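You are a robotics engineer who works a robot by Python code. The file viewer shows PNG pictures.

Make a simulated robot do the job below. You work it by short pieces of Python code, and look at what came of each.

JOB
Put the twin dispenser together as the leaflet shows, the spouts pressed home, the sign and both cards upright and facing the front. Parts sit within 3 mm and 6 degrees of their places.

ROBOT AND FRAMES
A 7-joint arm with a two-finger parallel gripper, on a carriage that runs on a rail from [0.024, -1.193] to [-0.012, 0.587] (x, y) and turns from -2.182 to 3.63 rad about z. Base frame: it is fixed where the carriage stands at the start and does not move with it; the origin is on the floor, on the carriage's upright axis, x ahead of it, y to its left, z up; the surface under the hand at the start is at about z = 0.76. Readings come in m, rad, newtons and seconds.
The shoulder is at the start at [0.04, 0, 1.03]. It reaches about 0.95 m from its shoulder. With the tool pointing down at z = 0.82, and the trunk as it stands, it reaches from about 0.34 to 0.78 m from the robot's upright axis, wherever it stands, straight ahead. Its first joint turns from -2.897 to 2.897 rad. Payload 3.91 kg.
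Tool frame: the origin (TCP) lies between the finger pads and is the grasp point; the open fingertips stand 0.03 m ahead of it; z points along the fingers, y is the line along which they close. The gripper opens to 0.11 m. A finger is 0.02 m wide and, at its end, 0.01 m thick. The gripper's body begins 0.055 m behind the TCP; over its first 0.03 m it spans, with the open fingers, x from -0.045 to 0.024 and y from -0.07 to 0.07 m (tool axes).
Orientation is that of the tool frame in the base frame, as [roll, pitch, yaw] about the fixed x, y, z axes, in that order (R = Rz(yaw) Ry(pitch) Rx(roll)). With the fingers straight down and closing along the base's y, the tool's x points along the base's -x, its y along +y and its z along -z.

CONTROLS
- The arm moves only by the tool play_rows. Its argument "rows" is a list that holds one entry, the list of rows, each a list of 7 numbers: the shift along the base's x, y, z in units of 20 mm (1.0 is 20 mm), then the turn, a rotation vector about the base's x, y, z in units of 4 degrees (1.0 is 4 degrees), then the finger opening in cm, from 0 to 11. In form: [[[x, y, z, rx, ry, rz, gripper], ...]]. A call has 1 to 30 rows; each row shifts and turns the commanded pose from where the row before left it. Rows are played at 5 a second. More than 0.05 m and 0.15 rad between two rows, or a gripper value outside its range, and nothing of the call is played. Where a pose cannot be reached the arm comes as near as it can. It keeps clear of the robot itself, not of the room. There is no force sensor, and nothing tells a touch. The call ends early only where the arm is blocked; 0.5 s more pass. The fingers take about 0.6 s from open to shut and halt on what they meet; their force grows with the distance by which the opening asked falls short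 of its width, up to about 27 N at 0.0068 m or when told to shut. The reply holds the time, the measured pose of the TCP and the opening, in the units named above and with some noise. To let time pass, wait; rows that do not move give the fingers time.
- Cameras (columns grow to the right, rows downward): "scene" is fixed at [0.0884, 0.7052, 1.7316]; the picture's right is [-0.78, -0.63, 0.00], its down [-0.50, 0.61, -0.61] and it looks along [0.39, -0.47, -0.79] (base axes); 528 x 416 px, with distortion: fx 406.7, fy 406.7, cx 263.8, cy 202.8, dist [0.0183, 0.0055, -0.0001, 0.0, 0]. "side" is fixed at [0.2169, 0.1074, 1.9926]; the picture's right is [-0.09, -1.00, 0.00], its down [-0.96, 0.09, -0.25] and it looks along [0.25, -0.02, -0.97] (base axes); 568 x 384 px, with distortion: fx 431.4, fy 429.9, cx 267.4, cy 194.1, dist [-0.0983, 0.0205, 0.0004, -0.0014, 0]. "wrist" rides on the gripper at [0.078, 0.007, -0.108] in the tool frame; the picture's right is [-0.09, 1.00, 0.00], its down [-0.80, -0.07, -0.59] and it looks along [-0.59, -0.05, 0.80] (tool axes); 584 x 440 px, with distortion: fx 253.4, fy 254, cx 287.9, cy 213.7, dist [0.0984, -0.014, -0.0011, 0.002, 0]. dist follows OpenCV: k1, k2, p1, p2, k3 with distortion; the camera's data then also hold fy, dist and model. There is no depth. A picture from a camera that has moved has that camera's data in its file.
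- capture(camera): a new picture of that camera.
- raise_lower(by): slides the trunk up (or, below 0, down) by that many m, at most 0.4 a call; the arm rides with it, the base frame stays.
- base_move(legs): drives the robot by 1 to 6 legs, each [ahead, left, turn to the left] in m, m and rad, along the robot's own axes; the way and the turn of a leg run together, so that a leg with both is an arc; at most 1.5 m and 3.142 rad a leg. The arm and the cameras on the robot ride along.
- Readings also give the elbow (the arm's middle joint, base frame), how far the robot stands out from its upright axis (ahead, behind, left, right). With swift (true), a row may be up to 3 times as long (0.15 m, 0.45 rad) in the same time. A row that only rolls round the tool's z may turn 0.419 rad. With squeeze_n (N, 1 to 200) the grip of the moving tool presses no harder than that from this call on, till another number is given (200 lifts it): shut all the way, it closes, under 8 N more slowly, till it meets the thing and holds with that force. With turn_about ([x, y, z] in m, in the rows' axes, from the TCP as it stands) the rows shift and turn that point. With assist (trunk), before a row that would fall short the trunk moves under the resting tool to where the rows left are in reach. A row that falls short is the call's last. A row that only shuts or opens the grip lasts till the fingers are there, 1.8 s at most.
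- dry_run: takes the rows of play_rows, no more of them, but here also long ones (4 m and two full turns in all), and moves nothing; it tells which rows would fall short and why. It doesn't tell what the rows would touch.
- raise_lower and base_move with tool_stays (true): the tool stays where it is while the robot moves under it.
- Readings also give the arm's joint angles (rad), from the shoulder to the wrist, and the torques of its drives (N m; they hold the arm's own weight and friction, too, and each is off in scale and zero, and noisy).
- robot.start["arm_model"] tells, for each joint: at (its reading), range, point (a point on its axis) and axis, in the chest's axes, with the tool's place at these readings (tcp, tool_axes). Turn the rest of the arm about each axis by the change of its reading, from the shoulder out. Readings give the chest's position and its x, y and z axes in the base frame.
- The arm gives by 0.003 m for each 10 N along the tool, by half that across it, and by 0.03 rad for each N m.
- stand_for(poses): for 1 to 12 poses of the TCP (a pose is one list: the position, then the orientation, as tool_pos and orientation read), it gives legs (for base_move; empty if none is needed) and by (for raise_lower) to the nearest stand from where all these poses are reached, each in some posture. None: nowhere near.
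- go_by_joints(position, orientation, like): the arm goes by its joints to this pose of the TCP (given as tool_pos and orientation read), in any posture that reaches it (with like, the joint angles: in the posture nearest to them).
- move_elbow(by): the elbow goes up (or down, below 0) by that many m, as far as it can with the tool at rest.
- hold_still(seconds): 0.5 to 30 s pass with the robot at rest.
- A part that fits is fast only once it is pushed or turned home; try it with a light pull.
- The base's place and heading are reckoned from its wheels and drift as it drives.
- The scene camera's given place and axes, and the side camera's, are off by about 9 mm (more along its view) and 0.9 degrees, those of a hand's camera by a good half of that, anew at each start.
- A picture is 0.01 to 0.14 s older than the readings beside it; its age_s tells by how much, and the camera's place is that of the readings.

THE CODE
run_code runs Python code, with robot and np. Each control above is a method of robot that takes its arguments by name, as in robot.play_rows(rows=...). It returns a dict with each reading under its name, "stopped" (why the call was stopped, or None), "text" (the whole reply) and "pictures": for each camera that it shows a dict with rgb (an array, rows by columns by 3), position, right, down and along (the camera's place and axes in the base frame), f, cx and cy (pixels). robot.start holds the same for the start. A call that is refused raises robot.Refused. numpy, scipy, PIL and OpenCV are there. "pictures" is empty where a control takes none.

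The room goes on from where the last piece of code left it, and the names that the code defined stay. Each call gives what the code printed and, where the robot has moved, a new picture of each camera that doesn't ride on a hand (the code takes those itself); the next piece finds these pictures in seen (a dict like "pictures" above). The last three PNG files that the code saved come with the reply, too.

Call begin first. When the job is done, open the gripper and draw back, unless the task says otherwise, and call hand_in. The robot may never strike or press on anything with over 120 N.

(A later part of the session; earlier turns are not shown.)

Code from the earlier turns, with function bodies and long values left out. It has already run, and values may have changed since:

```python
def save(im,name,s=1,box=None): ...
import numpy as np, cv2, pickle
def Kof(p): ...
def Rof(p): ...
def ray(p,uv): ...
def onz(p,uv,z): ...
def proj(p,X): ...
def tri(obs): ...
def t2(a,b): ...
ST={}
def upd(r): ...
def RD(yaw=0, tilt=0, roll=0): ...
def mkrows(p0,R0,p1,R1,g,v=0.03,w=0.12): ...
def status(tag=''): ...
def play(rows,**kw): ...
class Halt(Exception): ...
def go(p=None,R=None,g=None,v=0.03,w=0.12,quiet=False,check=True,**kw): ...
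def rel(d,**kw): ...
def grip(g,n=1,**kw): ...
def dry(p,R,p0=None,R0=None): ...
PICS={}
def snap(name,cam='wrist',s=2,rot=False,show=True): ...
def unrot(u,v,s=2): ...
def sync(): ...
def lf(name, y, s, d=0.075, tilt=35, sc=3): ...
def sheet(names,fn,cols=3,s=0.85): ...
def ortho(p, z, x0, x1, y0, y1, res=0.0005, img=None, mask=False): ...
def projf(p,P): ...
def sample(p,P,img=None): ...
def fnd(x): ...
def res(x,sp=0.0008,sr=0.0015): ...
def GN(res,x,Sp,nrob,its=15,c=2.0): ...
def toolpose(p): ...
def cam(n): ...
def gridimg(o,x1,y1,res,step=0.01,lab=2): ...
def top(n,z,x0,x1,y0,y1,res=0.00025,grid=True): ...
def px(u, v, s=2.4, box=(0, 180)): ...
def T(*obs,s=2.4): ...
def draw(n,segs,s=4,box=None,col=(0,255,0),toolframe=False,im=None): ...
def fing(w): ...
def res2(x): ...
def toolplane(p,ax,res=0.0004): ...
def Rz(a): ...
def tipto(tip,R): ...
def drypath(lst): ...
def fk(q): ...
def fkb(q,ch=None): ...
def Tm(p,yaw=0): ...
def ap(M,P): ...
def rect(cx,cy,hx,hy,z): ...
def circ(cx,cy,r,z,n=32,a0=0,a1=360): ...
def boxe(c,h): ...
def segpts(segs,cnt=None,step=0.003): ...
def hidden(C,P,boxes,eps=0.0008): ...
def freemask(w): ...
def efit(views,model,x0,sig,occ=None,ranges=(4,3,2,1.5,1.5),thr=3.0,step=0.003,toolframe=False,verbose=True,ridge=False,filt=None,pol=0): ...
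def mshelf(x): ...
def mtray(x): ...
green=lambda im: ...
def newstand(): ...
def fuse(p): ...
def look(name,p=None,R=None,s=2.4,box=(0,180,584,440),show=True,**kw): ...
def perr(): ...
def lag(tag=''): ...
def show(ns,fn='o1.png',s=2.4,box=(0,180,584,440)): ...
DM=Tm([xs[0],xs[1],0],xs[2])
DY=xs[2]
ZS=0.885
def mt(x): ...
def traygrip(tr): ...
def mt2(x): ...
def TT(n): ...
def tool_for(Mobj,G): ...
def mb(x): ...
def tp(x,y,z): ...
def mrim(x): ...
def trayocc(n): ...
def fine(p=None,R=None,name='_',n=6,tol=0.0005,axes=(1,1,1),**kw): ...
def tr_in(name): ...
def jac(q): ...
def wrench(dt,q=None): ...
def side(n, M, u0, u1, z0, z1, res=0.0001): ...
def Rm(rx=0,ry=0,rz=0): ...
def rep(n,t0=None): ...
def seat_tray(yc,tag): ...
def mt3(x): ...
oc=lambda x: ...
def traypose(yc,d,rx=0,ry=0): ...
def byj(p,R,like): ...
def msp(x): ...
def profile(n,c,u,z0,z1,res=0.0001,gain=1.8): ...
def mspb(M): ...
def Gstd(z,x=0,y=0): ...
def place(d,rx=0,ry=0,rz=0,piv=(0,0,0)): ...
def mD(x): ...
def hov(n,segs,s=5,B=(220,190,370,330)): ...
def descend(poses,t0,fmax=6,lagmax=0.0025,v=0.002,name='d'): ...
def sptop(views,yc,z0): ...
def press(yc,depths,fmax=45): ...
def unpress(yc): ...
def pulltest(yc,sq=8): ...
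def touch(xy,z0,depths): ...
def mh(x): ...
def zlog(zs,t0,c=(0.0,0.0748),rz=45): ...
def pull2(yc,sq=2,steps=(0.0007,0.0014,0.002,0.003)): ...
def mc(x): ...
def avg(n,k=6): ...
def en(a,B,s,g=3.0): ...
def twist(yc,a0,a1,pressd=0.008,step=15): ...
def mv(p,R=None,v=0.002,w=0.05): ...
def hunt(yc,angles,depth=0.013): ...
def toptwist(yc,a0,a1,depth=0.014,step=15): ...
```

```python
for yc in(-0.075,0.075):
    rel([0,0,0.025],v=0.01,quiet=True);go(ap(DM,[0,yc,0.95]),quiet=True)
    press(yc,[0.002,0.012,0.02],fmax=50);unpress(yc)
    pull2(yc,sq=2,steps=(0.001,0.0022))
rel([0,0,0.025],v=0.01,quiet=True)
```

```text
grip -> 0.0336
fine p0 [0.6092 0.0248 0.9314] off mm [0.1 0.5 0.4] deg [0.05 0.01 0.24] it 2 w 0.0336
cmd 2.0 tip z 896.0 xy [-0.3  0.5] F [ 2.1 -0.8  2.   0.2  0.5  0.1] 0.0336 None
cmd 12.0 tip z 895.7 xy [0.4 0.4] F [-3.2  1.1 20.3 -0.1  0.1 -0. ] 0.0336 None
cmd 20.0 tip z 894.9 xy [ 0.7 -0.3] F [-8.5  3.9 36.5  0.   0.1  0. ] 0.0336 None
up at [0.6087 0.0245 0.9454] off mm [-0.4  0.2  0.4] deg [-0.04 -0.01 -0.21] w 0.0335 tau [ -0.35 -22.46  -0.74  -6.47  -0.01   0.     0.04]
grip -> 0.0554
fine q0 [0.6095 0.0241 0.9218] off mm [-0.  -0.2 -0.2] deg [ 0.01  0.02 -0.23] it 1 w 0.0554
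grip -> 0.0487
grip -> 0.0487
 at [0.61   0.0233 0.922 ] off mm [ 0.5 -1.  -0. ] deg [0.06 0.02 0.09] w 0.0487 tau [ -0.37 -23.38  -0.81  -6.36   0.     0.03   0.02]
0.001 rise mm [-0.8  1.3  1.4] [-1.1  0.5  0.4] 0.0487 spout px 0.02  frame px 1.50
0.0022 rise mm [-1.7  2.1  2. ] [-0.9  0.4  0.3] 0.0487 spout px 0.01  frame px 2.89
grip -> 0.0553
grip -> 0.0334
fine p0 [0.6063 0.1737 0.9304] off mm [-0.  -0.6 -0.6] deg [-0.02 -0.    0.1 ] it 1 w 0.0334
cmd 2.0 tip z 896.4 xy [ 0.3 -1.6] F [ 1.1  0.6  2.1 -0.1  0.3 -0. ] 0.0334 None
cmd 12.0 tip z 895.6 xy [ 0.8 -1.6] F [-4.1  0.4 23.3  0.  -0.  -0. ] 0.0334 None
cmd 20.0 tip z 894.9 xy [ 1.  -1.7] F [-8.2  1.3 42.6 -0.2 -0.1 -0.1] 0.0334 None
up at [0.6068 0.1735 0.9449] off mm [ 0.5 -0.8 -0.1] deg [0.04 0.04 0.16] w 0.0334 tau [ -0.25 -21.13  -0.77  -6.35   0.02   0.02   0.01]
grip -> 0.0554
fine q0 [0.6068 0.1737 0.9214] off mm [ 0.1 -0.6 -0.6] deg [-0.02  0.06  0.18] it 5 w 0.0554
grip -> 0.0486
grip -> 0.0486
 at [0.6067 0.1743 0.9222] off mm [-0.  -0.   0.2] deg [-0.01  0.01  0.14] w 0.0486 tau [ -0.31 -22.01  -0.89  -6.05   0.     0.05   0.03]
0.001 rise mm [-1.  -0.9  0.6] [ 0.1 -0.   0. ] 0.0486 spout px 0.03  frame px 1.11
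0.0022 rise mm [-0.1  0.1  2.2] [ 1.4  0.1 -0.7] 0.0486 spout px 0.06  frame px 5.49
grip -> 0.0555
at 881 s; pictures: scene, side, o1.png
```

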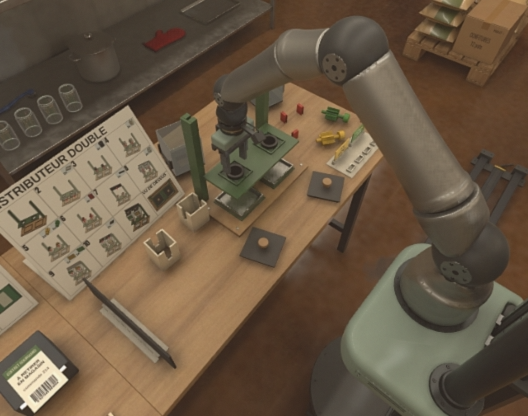

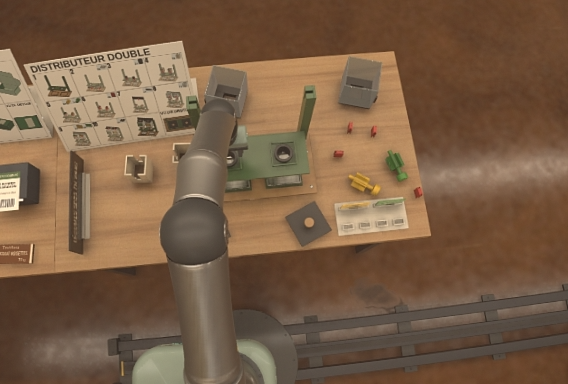

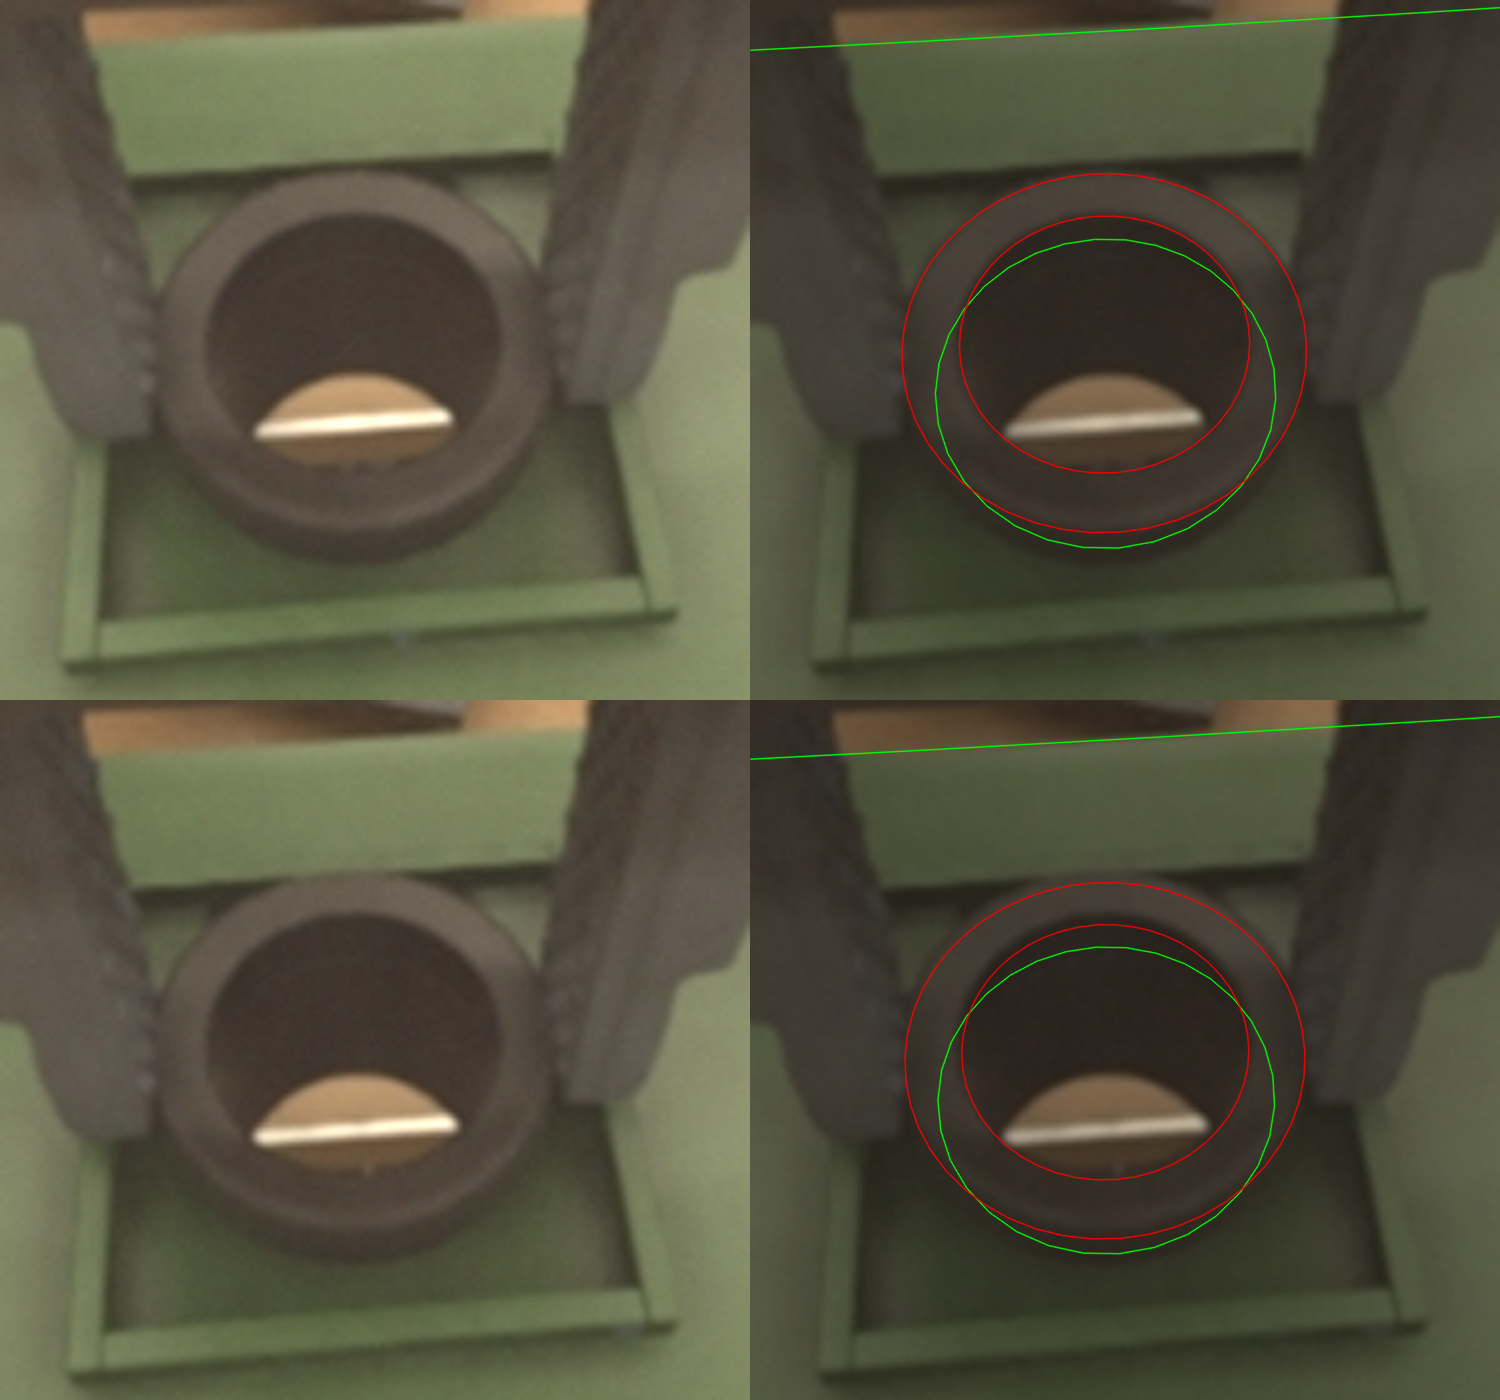

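```python
def orthoD(n,z,cx,cy,h=0.045,res=0.0002):
    g=np.arange(h,-h,-res);X,Y=np.meshgrid(g+cx,g+cy,indexing='ij')
    return sample(cam(n),ap(DM,np.stack([X,Y,np.full_like(X,z)],-1))).astype(np.float32),X-cx,Y-cy
def spoutpos(n,yc):
    def mf(x): return [ap(DM,rect(x[0],yc+x[1],x[2],x[2],0.890))]
    def ms(x): return [ap(DM,circ(x[0],yc+x[1],x[2],0.896,48))]
    f=efit([n],mf,[0,0,0.031],[.002,.002,.001],ranges=(2,1.5,1.5),thr=2,verbose=False)
    s=efit([n],ms,[f[0],f[1],0.025],[.002,.002,.001],ranges=(2,1.5,1.5),thr=2,verbose=False)
    return ((s[:2]-f[:2])*1000).round(2),(f*1000).round(1),(s[2]*1000).round(1)
def see(yc,tag=''):
    look('v',ap(DM,[0.04,yc,0.945]),RD(DY),show=False,g=0.08);print('  see',tag,*spoutpos('v',yc))
def gentle(yc,depth,dwell=1.0,comp=0.0):
    c=ap(DM,[0.0,yc,0.926])
    go(c+[0,0,0.015],g=0.034,quiet=True);grip(0.034,2,squeeze_n=200)
    fine(c+[0,0,0.003],RD(DY),'p0',v=0.005,tol=0.0006,n=3);t0=ST['tau'].copy()
    mv(c);mv(c+[-comp*depth,0,-depth],v=0.001);upd(robot.hold_still(seconds=dwell));look('p1',show=False)
    print('  press',wrench(ST['tau']-t0).round(1)[:3],(ap(np.linalg.inv(DM),ST['ep'])*1000).round(1))
    mv(c,v=0.002);mv(c+[0,0,0.015],v=0.005)
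def lift1(yc,sq=1,dz=0.004):
    c=ap(DM,[0.0,yc,0.9222])
    go(c+[0,0,0.018],g=0.055,quiet=True)
    fine(c,RD(DY),'q0',v=0.005,tol=0.0005,n=4)
    play([[0,0,0,0,0,0,0]],squeeze_n=sq);ST['g']=0;play([[0]*7]*5);look('q1',show=False);t0=ST['tau'].copy()
    mv(c+[0,0,dz],v=0.0005);look('q2',show=False)
    a=PICS['q1']['rgb'].astype(np.float32).mean(2);b=PICS['q2']['rgb'].astype(np.float32).mean(2)
    def edge(im,r0,r1):
        pr=cv2.GaussianBlur(im,(0,0),0.7)[r0:r1,283:303].mean(1);g=np.abs(np.gradient(pr));k=g.argmax();k=min(max(k,1),len(g)-2)
        return r0+k+0.5*(g[k-1]-g[k+1])/(g[k-1]-2*g[k]+g[k+1])
    slip=-(edge(b,200,212)-edge(a,200,212))/0.85;rise=(ST['ep'][2]-PICS['q1']['TP'][2])*1000
    print('  LIFT rise %.1f slip %.1f'%(rise,slip),wrench(ST['tau']-t0).round(1)[:3],ST['w'])
    if slip<1: mv(c+[0,0,0.0003],v=0.001)
    play([[0,0,0,0,0,0,5.5]]*3,squeeze_n=200);ST['g']=0.055;rel([0,0,0.018],v=0.01,quiet=True)
    return slip
yc=-0.075
see(yc,'start');lift1(yc);see(yc,'after lift')
for dep in(0.004,0.008):
    print(dep);gentle(yc,dep);see(yc,'pressed');lift1(yc);see(yc,'after lift')
```

```text
see start [-0.84  0.47] [ 0.6  0.1 30.8] 24.8
fine q0 [0.6087 0.024  0.9225] off mm [-0.4 -0.3  0.3] deg [0.  0.1 0.1] it 0 w 0.0547
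  LIFT rise 3.5 slip -0.3 [-1.   0.4 -0.7] 0.0483
  see after lift [-0.   -0.82] [ 0.5  0.2 30.8] 24.7
0.004
grip -> 0.0338
fine p0 [0.6094 0.024  0.9286] off mm [ 0.3 -0.3 -0.4] deg [-0.06  0.14 -0.  ] it 1 w 0.0338
  press [-6.3  1.1  8.6] [ -0.  -75.9 925.9]
  see pressed [ 0. -0.] [ 1.   0.4 30.8] 24.8
fine q0 [0.6095 0.0244 0.9219] off mm [ 0.4  0.1 -0.3] deg [-0.06 -0.09  0.15] it 1 w 0.0544
  LIFT rise 2.8 slip 0.2 [ 0.5 -0.7 -0.4] 0.0483
  see after lift [0.19 0.16] [ 0.5  0.  30.7] 24.8
0.008
grip -> 0.0337
fine p0 [0.6093 0.0246 0.929 ] off mm [ 0.2  0.3 -0. ] deg [-0.05  0.   -0.1 ] it 2 w 0.0337
  press [-3.6  0.9 14.3] [  1.  -74.3 925.6]
  see pressed [-0.02  0.07] [ 1.4  0.3 30.8] 24.8
fine q0 [0.609  0.0246 0.9224] off mm [-0.1  0.3  0.2] deg [-0.11  0.06 -0.14] it 2 w 0.0554
  LIFT rise 4.0 slip 3.4 [-0.1  1.2 -0.5] 0.0443
  see after lift [-0.1   0.02] [ 1.1  0.7 30.9] 24.9
at 942 s; pictures: scene, side
```

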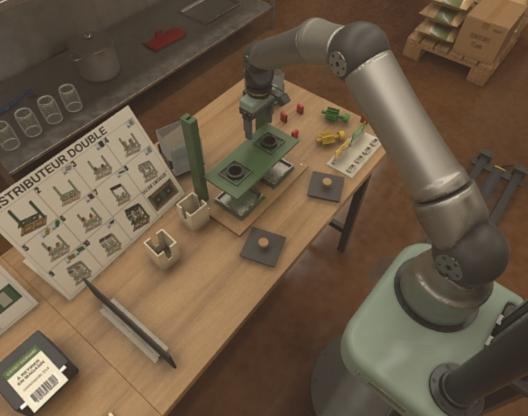

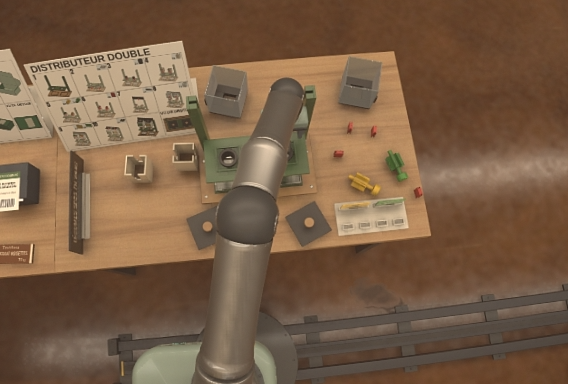

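```python
lift1(yc,1,0.003);see(yc,'after lift sq1')
lift1(yc,2,0.003);see(yc,'after lift sq2')
see(0.075,'left')
```

```text
fine q0 [0.6088 0.0241 0.9218] off mm [-0.3 -0.2 -0.4] deg [-0.02  0.02  0.07] it 3 w 0.0551
  LIFT rise 1.4 slip 1.2 [ 0.2 -0.  -2.7] 0.0485
  see after lift sq1 [-0.1   0.11] [ 1.   0.2 30.8] 24.8
fine q0 [0.6096 0.0243 0.9223] off mm [0.5 0.  0.1] deg [-0.09  0.    0.01] it 3 w 0.0543
  LIFT rise 1.0 slip 0.0 [-1.2 -0.6 -0.5] 0.0484
  see after lift sq2 [ 0.89 -0.1 ] [ 0.3 -0.3 30.6] 24.6
  see left [0.51 0.1 ] [ 1.1  0.1 30.8] 24.8
at 974 s; pictures: scene, side
```

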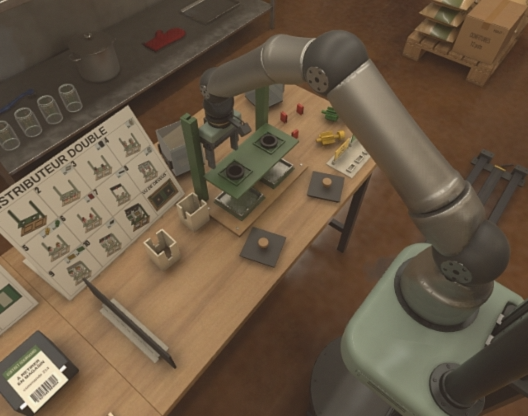

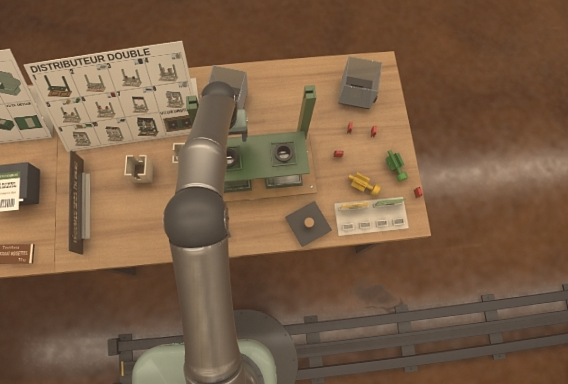

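```python
for yc in(0.075,-0.075):
    gentle(yc,0.008);see(yc,'pressed')
    look('v',ap(DM,[0.03,yc,0.95]),show=False);print('  again',*spoutpos('v',yc))
```

```text
grip -> 0.0337
fine p0 [0.6062 0.1737 0.9294] off mm [-0.1 -0.5  0.4] deg [-0.1   0.23  0.05] it 1 w 0.0337
  press [-4.1  1.8 16.5] [  0.3  74.5 925.1]
  see pressed [-0.    0.02] [ 0.8  0.5 30.8] 24.7
  again [0.   0.08] [ 1.1  0.3 30.9] 25.0
grip -> 0.0337
fine p0 [0.6094 0.0241 0.9295] off mm [ 0.3 -0.2  0.5] deg [-0.04 -0.05  0.03] it 1 w 0.0337
  press [-2.8 -2.4 16.5] [ -1.  -75.5 925.4]
  see pressed [-0.08  0.12] [ 0.7  1.  30.7] 24.7
  again [-0.02  0.12] [ 0.8 -0.1 30.8] 25.0
at 999 s; pictures: scene, side
```

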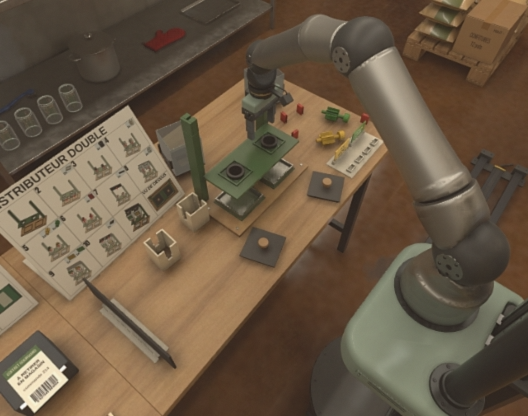

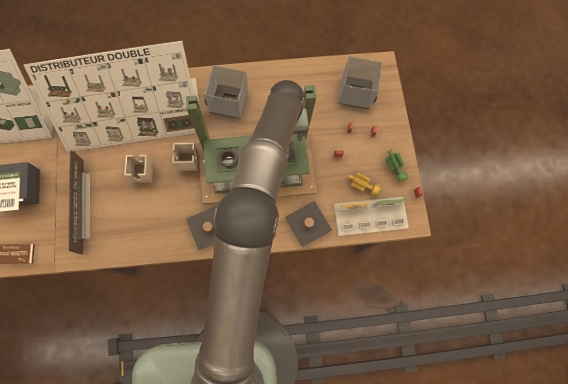

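```python
go([0.58,0.1,1.0],RD(0),g=0.11,quiet=True)
look('h1',[0.60,0.38,0.97],RD(0,0),show=False)
look('h2',[0.665,0.42,0.92],RD(0,0),show=False)
look('h3',[0.62,0.38,0.94],RD(-70,10),show=False)
look('h4',[0.56,0.36,0.90],RD(0,35),show=False)
show(['h1','h2'],'o1.png');show(['h3','h4'],'o2.png')
```

```text
at 1011 s; pictures: scene, side, o1.png, o2.png
```

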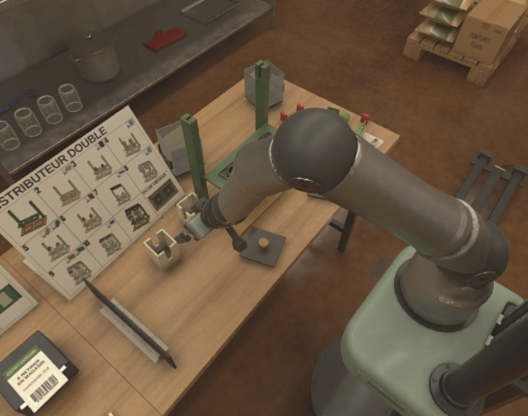

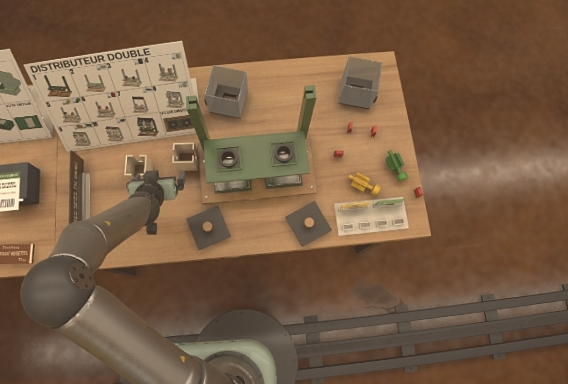

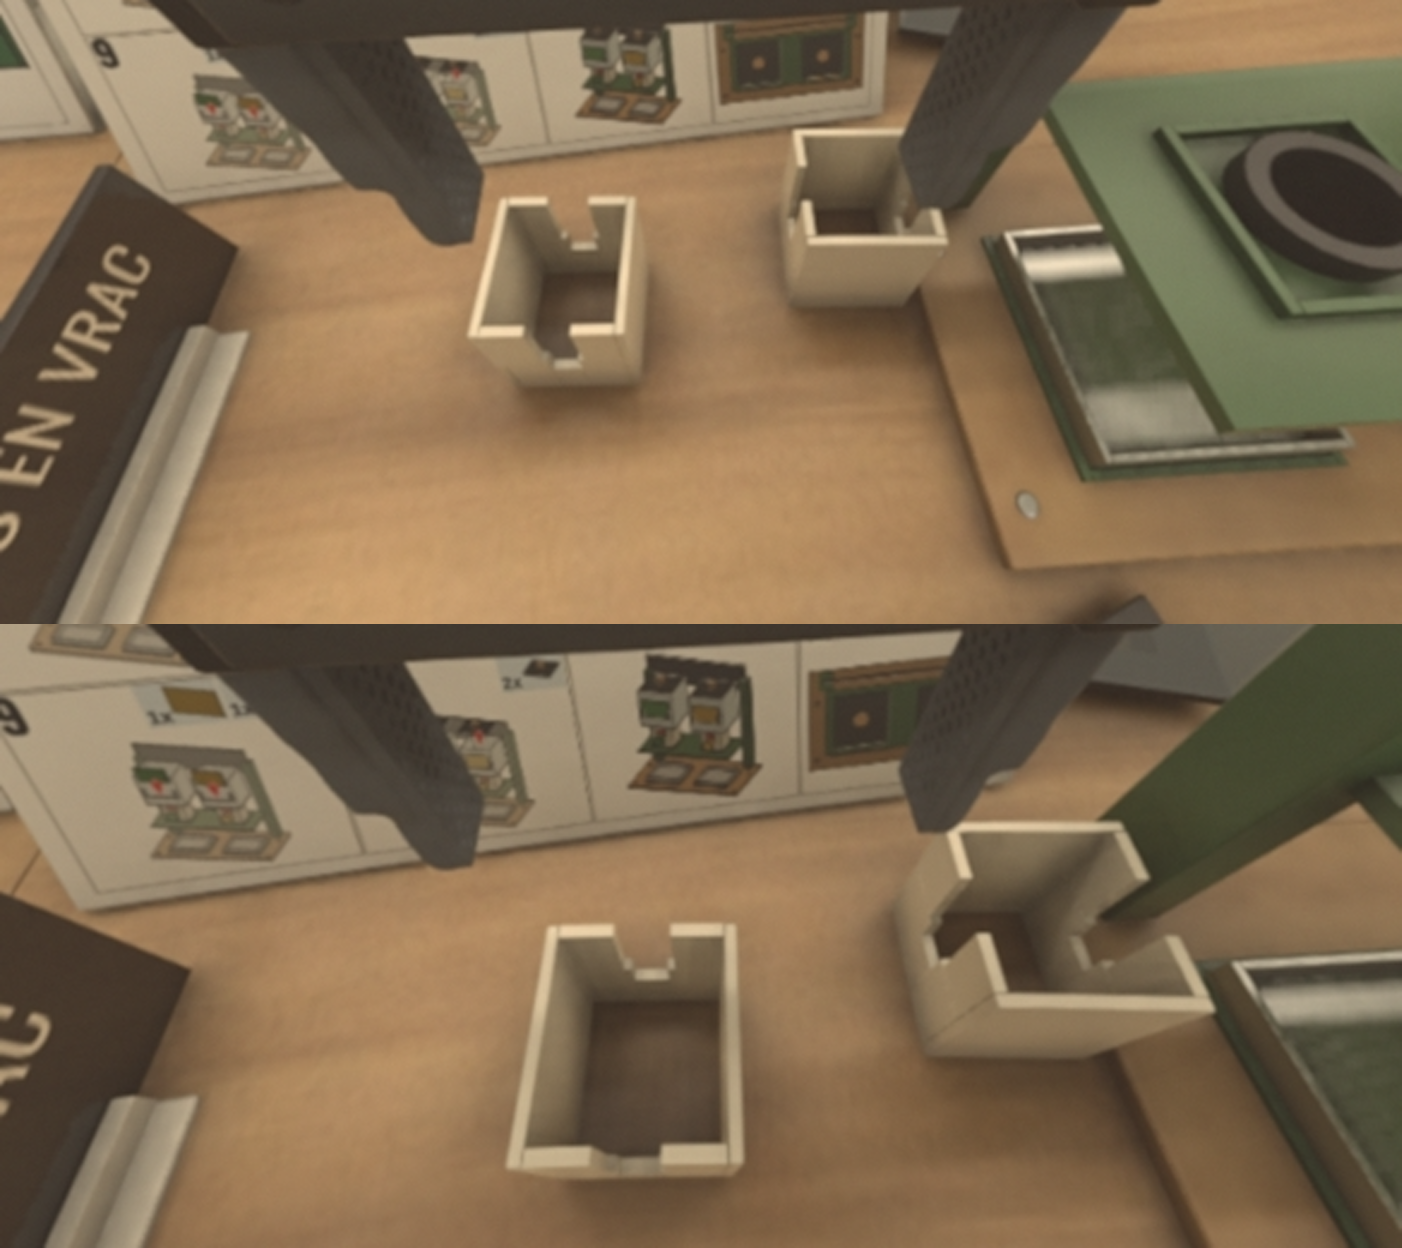

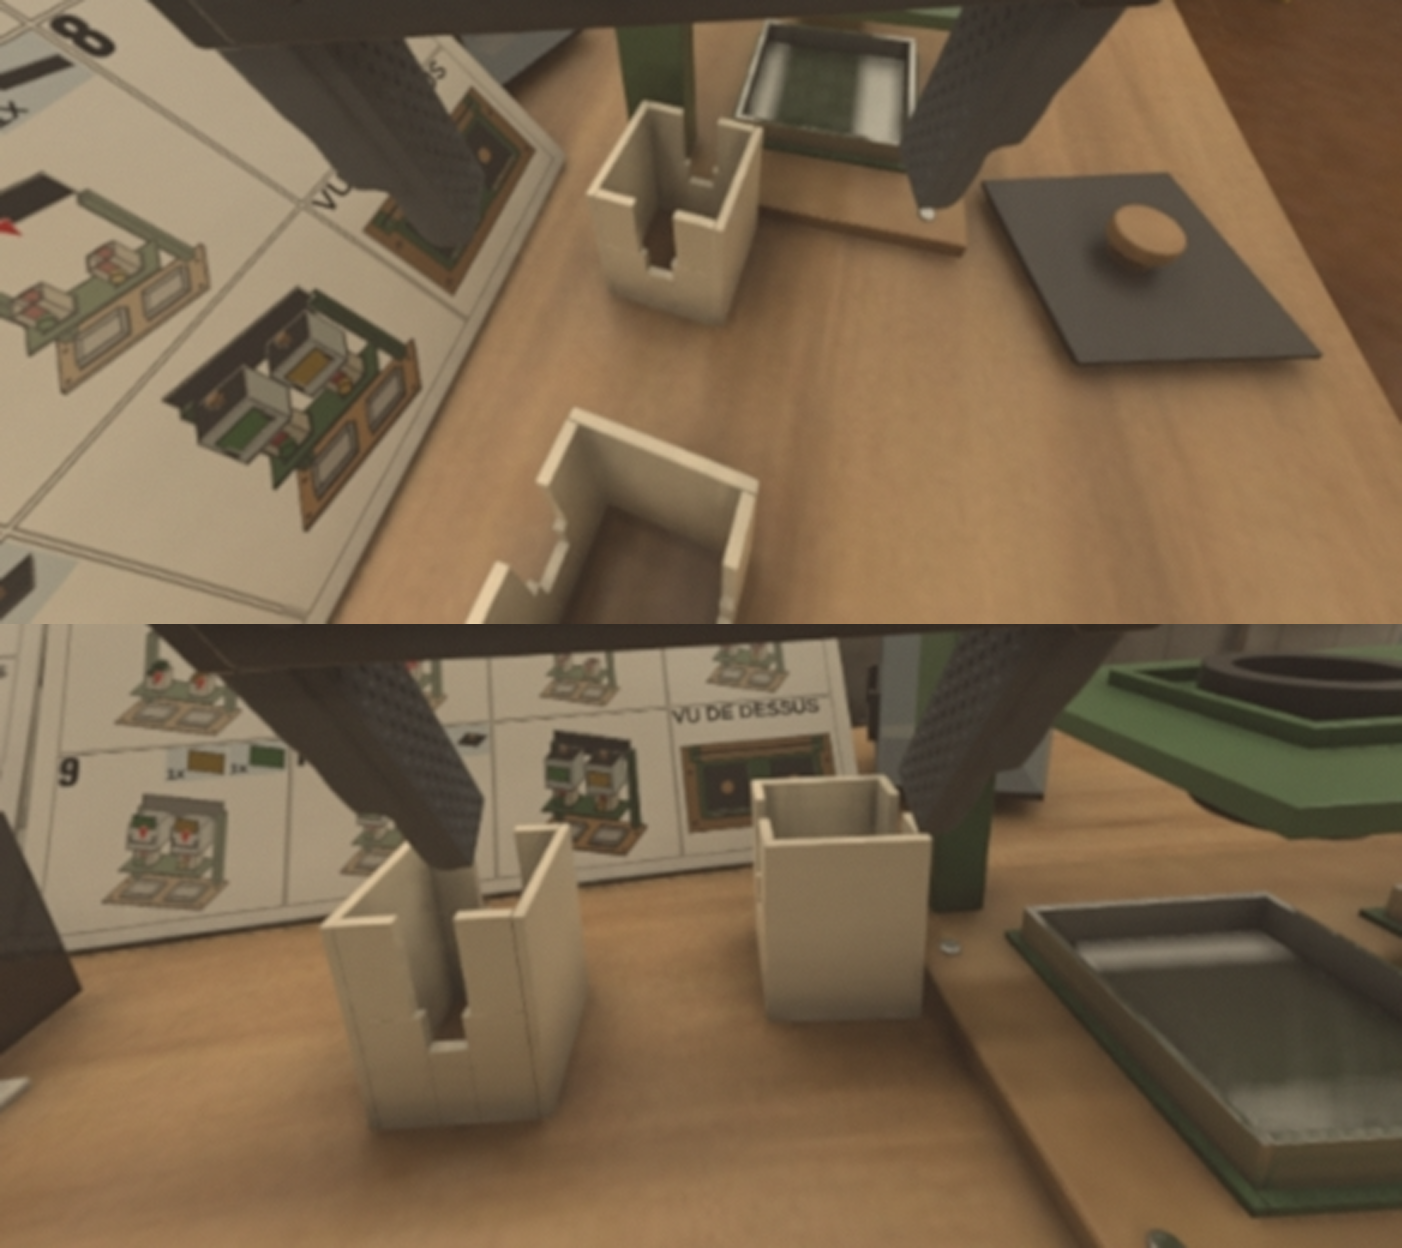

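```python
print('H1');a=T(('h1',469,335),('h2',506,1168-624),('h4',323,926-624));b=T(('h1',636,197),('h2',737,923-624),('h3',573,408),('h4',571,824-624))
print('H2');c=T(('h1',804,244),('h2',999,1007-624),('h3',722,227),('h4',767,843-624));d=T(('h1',947,243),('h2',1214,1009-624),('h3',763,127),('h4',929,837-624));e=T(('h1',790,129),('h2',950,822-624),('h3',588,191),('h4',752,779-624))
zt=0.836
save(np.vstack([top(n,zt,0.57,0.70,0.26,0.50,0.0002) for n in('h1','h2')]),'o1.png')
```

```text
H1
[0.5991 0.473  0.8378] [(0.6, 0.0), (-2.1, 0.9), (1.2, -0.3)]
[0.6537 0.4092 0.837 ] [(0.5, 0.4), (-0.6, -0.5), (0.1, 1.8), (1.0, -0.9)]
H2
[0.6245 0.3357 0.8385] [(-1.4, 0.4), (-1.5, -0.1), (0.1, -0.5), (2.1, -0.6)]
[0.6207 0.2769 0.8386] [(0.1, 0.2), (-2.0, -1.3), (0.6, 0.3), (0.7, -0.6)]
[0.6828 0.3322 0.8394] [(-1.3, -0.1), (0.7, -0.6), (0.4, 0.3), (0.9, 0.0)]
at 1011 s; pictures: o1.png
```

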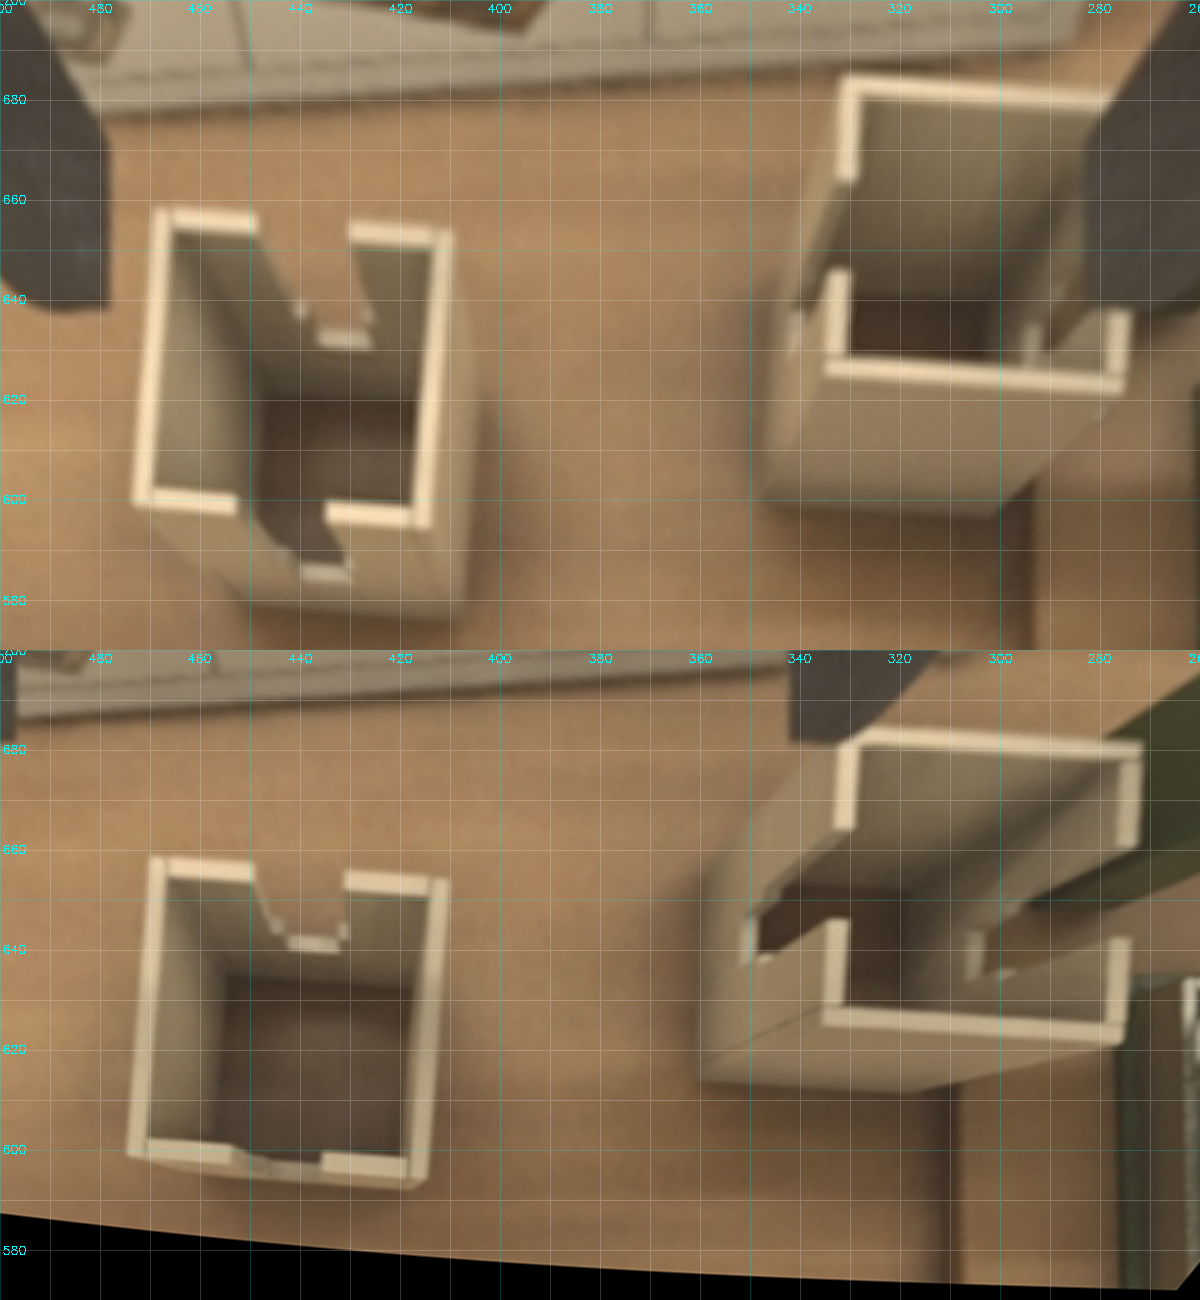

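```python
def htop(h=0.0275,hy=None,s=0.0105):
    hy=hy or h
    return [np.array([(h,s,0),(h,hy,0),(-h,hy,0),(-h,s,0)]),np.array([(h,-s,0),(h,-hy,0),(-h,-hy,0),(-h,-s,0)])]
def mH(x): return [ap(Tm([x[0],x[1],x[3]],x[2]),s) for s in htop(x[4],x[5])]
H1=efit(['h1','h2','h3','h4','s1','s2'],mH,[0.6265,0.441,-4.3,0.838,0.0277,0.0277],[.003,.003,2,.003,.002,.002],ridge=1,ranges=(3,2,1.5,1.5))
H2=efit(['h1','h2','h3','h4','c11'],mH,[0.6518,0.3045,86.6,0.838,0.0277,0.0277],[.003,.003,2,.003,.002,.002],ridge=1,ranges=(3,2,1.5,1.5))
o=[side(n,Tm([H1[0],H1[1],0],H1[2])@Tm([-0.0296,0,0]),-0.035,0.035,0.755,0.845) for n in('h4','s12')]
save(np.hstack(o),'o1.png')
o=[side('s1',Tm([H1[0],H1[1],0],H1[2])@Tm([0.026,0,0]),-0.035,0.035,0.755,0.845),side('h3',Tm([H2[0],H2[1],0],H2[2]+180)@Tm([-0.0296,0,0]),-0.035,0.035,0.755,0.845)]
save(np.hstack(o),'o2.png')
```

```text
fit [ 0.6261  0.4413 -4.3904  0.8379  0.0272  0.0279] n [55, 51, 31, 48, 56, 56] med px 0.28
fit [ 0.6525  0.3039 86.6288  0.8379  0.0279  0.0278] n [47, 53, 56, 51, 56] med px 0.28
at 1011 s; pictures: o1.png, o2.png
```

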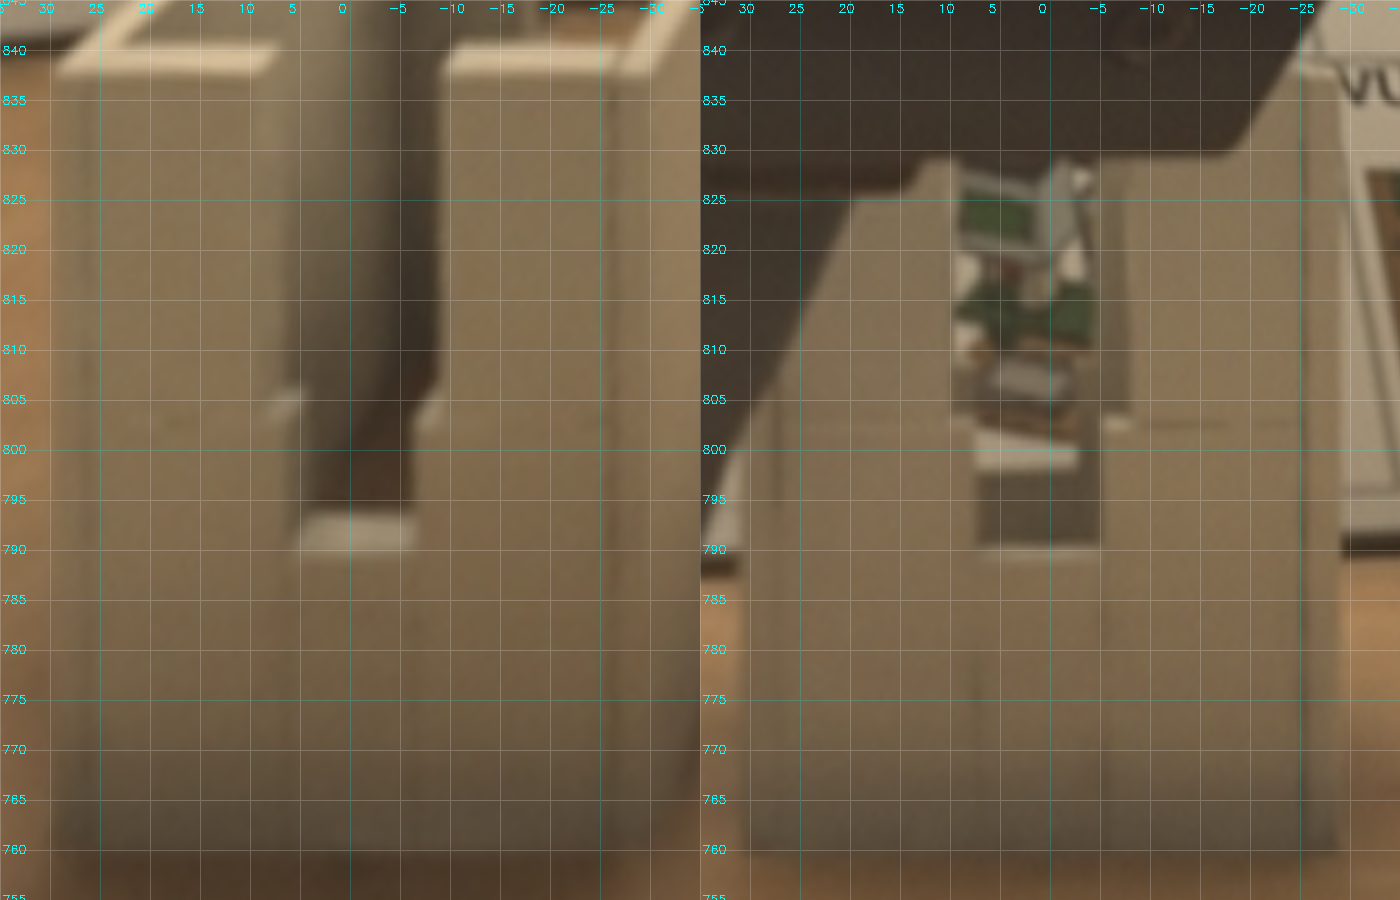

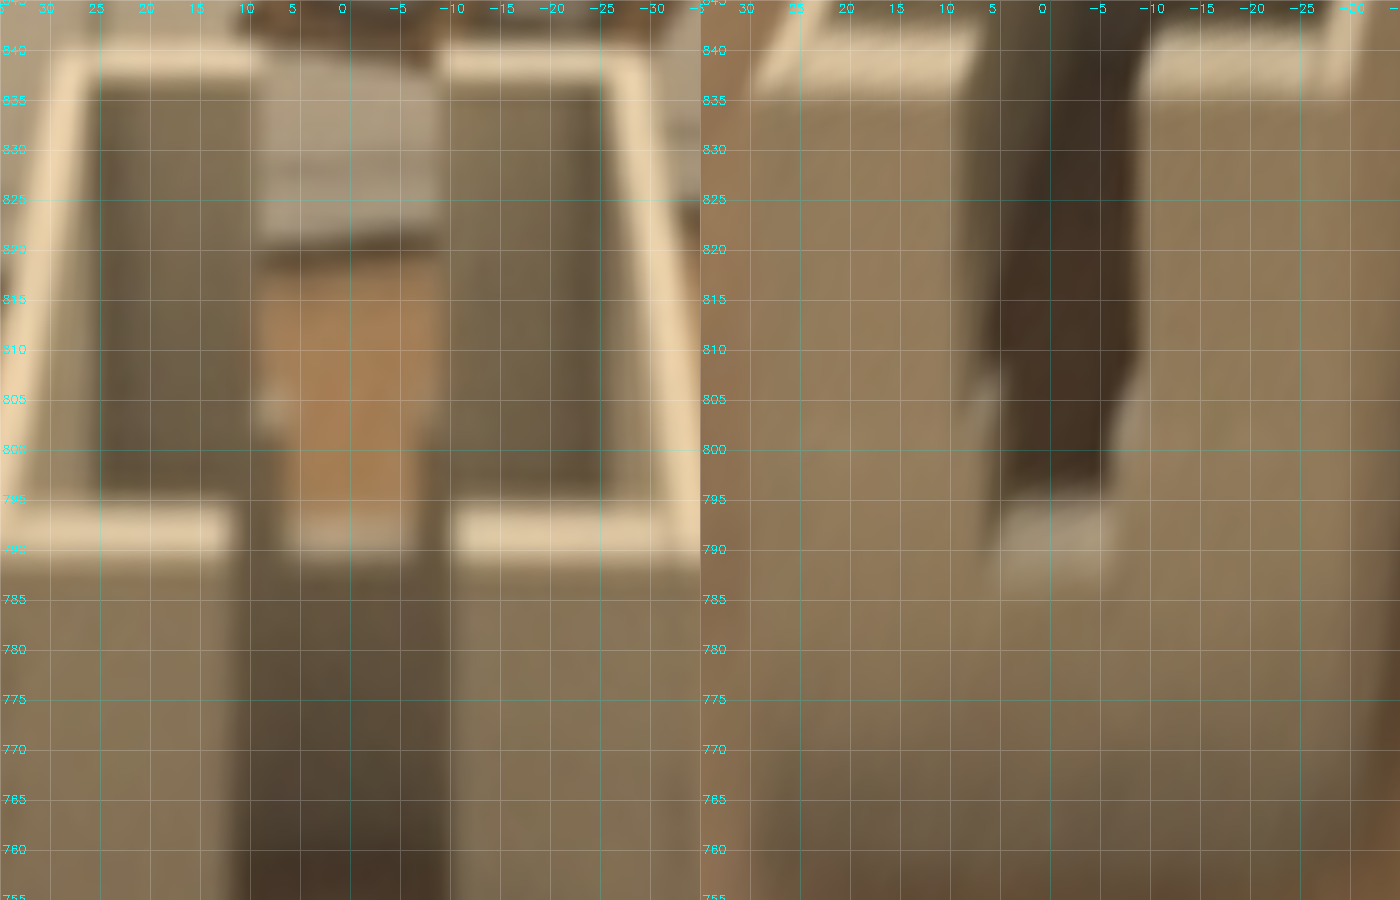

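```python
go([0.60,0.42,0.95],RD(H1[2]),g=0.085,quiet=True)
fine([H1[0],H1[1],0.885],RD(H1[2]),'k1',tol=0.001)
def mH2(x): return [ap(Tm([x[0],x[1],0.838],x[2]),s) for s in htop(0.028)]
print(efit(['k1'],mH2,H1[:3],[.003,.003,2],ridge=1,ranges=(3,2,1.5,1.5)))
fine([H1[0],H1[1],0.838],RD(H1[2]),'k2',v=0.01)
grip(0.0,1,squeeze_n=20);look('k3',show=False);lag()
rel([0,0,0.04],v=0.01,quiet=True);look('k4',show=False)
G=Gstd(PICS['k3']['TP'][2]-0.76)
def hmodel(M): return [ap(M,s) for s in [rect(0,0,0.03,0.03,0.078),rect(0,0,0.026,0.026,0.078),[(-0.03,0.03,0.078),(-0.03,0.03,0),(-0.03,-0.03,0),(-0.03,-0.03,0.078)],[(-0.03,0.009,0.078),(-0.03,0.009,0.043),(-0.03,0.006,0.043),(-0.03,0.006,0.03),(-0.03,-0.006,0.03),(-0.03,-0.006,0.043),(-0.03,-0.009,0.043),(-0.03,-0.009,0.078)]]]
def mHh(x): return [ap(G@Tm([x[0],x[1],0.078+x[2]],x[3]),s) for s in htop(0.028)]
h=efit(['k4'],mHh,[0,0,0,0],[.002,.002,.0003,0.5],ridge=1,toolframe=True,ranges=(3,2,1.5,1.5))
print(np.linalg.inv(G)@np.linalg.inv(TT('k3'))@Tm([H1[0],H1[1],0.76],H1[2]))
save(hov('k4',[hmodel(TT('k4')@G)],4,(200,180,390,350)),'o1.png')
```

```text
fine k1 [0.6261 0.4411 0.8851] off mm [ 0.  -0.2  0.1] deg [-0.02 -0.13  0.23] it 1 w 0.085
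fit [ 0.6275  0.441  -4.3053] n [45] med px 0.18
[ 0.6275  0.441  -4.3053]
fine k2 [0.626  0.4409 0.8382] off mm [-0.1 -0.4  0.2] deg [-0.11 -0.1   0.15] it 3 w 0.085
grip -> 0.0596
 at [0.6265 0.4418 0.838 ] off mm [0.4 0.5 0. ] deg [-0.11 -0.09  0.15] w 0.0596 tau [ -0.22 -25.11   0.94  -6.     0.01   0.09   0.04]
fit [ 0.0028 -0.     -0.004  -0.2806] n [31] med px 0.15
[[ 1.      0.0027  0.0018 -0.0005]
 [-0.0027  1.     -0.0019 -0.0004]
 [-0.0018  0.0019  1.     -0.    ]
 [ 0.      0.      0.      1.    ]]
at 1024 s; pictures: scene, side, o1.png
```

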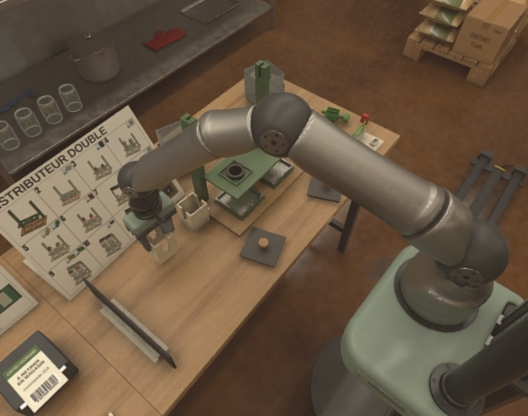

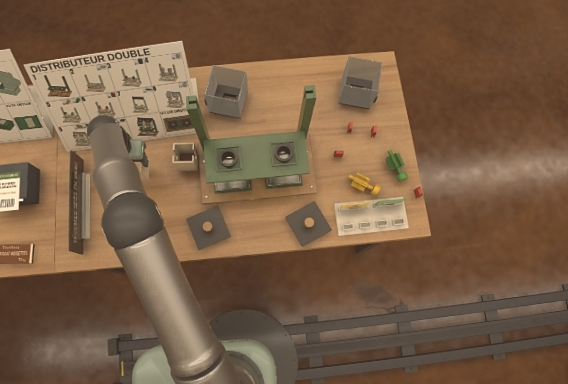

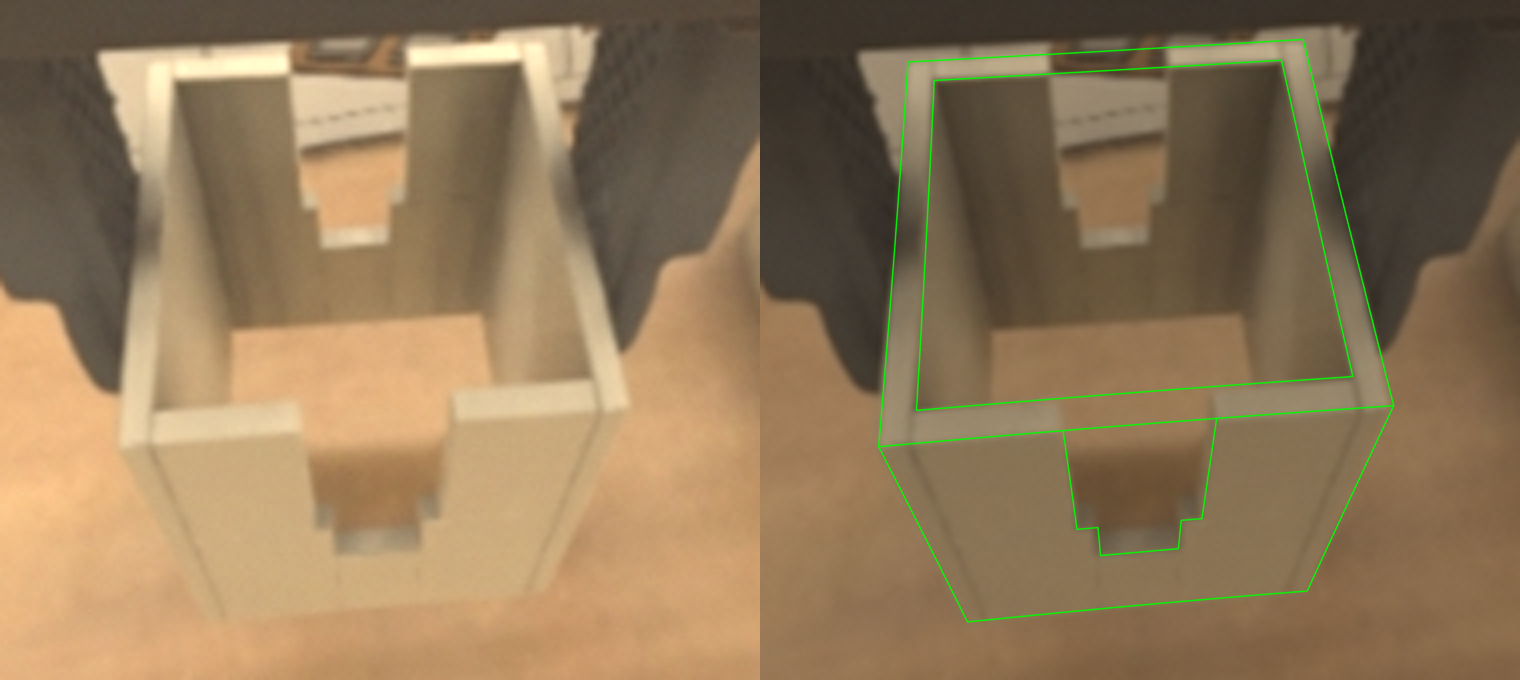

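```python
go([0.58,0.43,1.02],RD(0),quiet=True);go([0.56,0.1,1.02],quiet=True)
XO=0.0005
look('k5',*place([XO,-0.075,ZS+0.035]),show=False)
fine(*place([XO,-0.075,ZS+0.014]),'k6',v=0.008,tol=0.0004);t0=ST['tau'].copy();rep('k6')
def seatm(yc,xo=0): return [ap(DM,s) for s in (rect(xo,yc,0.0308,0.0308,0.890),rect(xo,yc,0.0342,0.0342,0.890),circ(xo,yc,0.025,0.896))]
B=(200,180,390,370)
save(np.vstack([hov(n,[seatm(-0.075,XO),hmodel(TT(n)@G)],4,B) for n in('k5','k6')]),'o1.png')
```

```text
fine k6 [0.6093 0.0242 0.9768] off mm [-0.3 -0.1 -0.2] deg [0.16 0.18 0.11] it 4 w 0.0596
k6 [ -0.  -74.9 898.8] [0.16 0.18 0.11] F
at 1035 s; pictures: scene, side, o1.png
```

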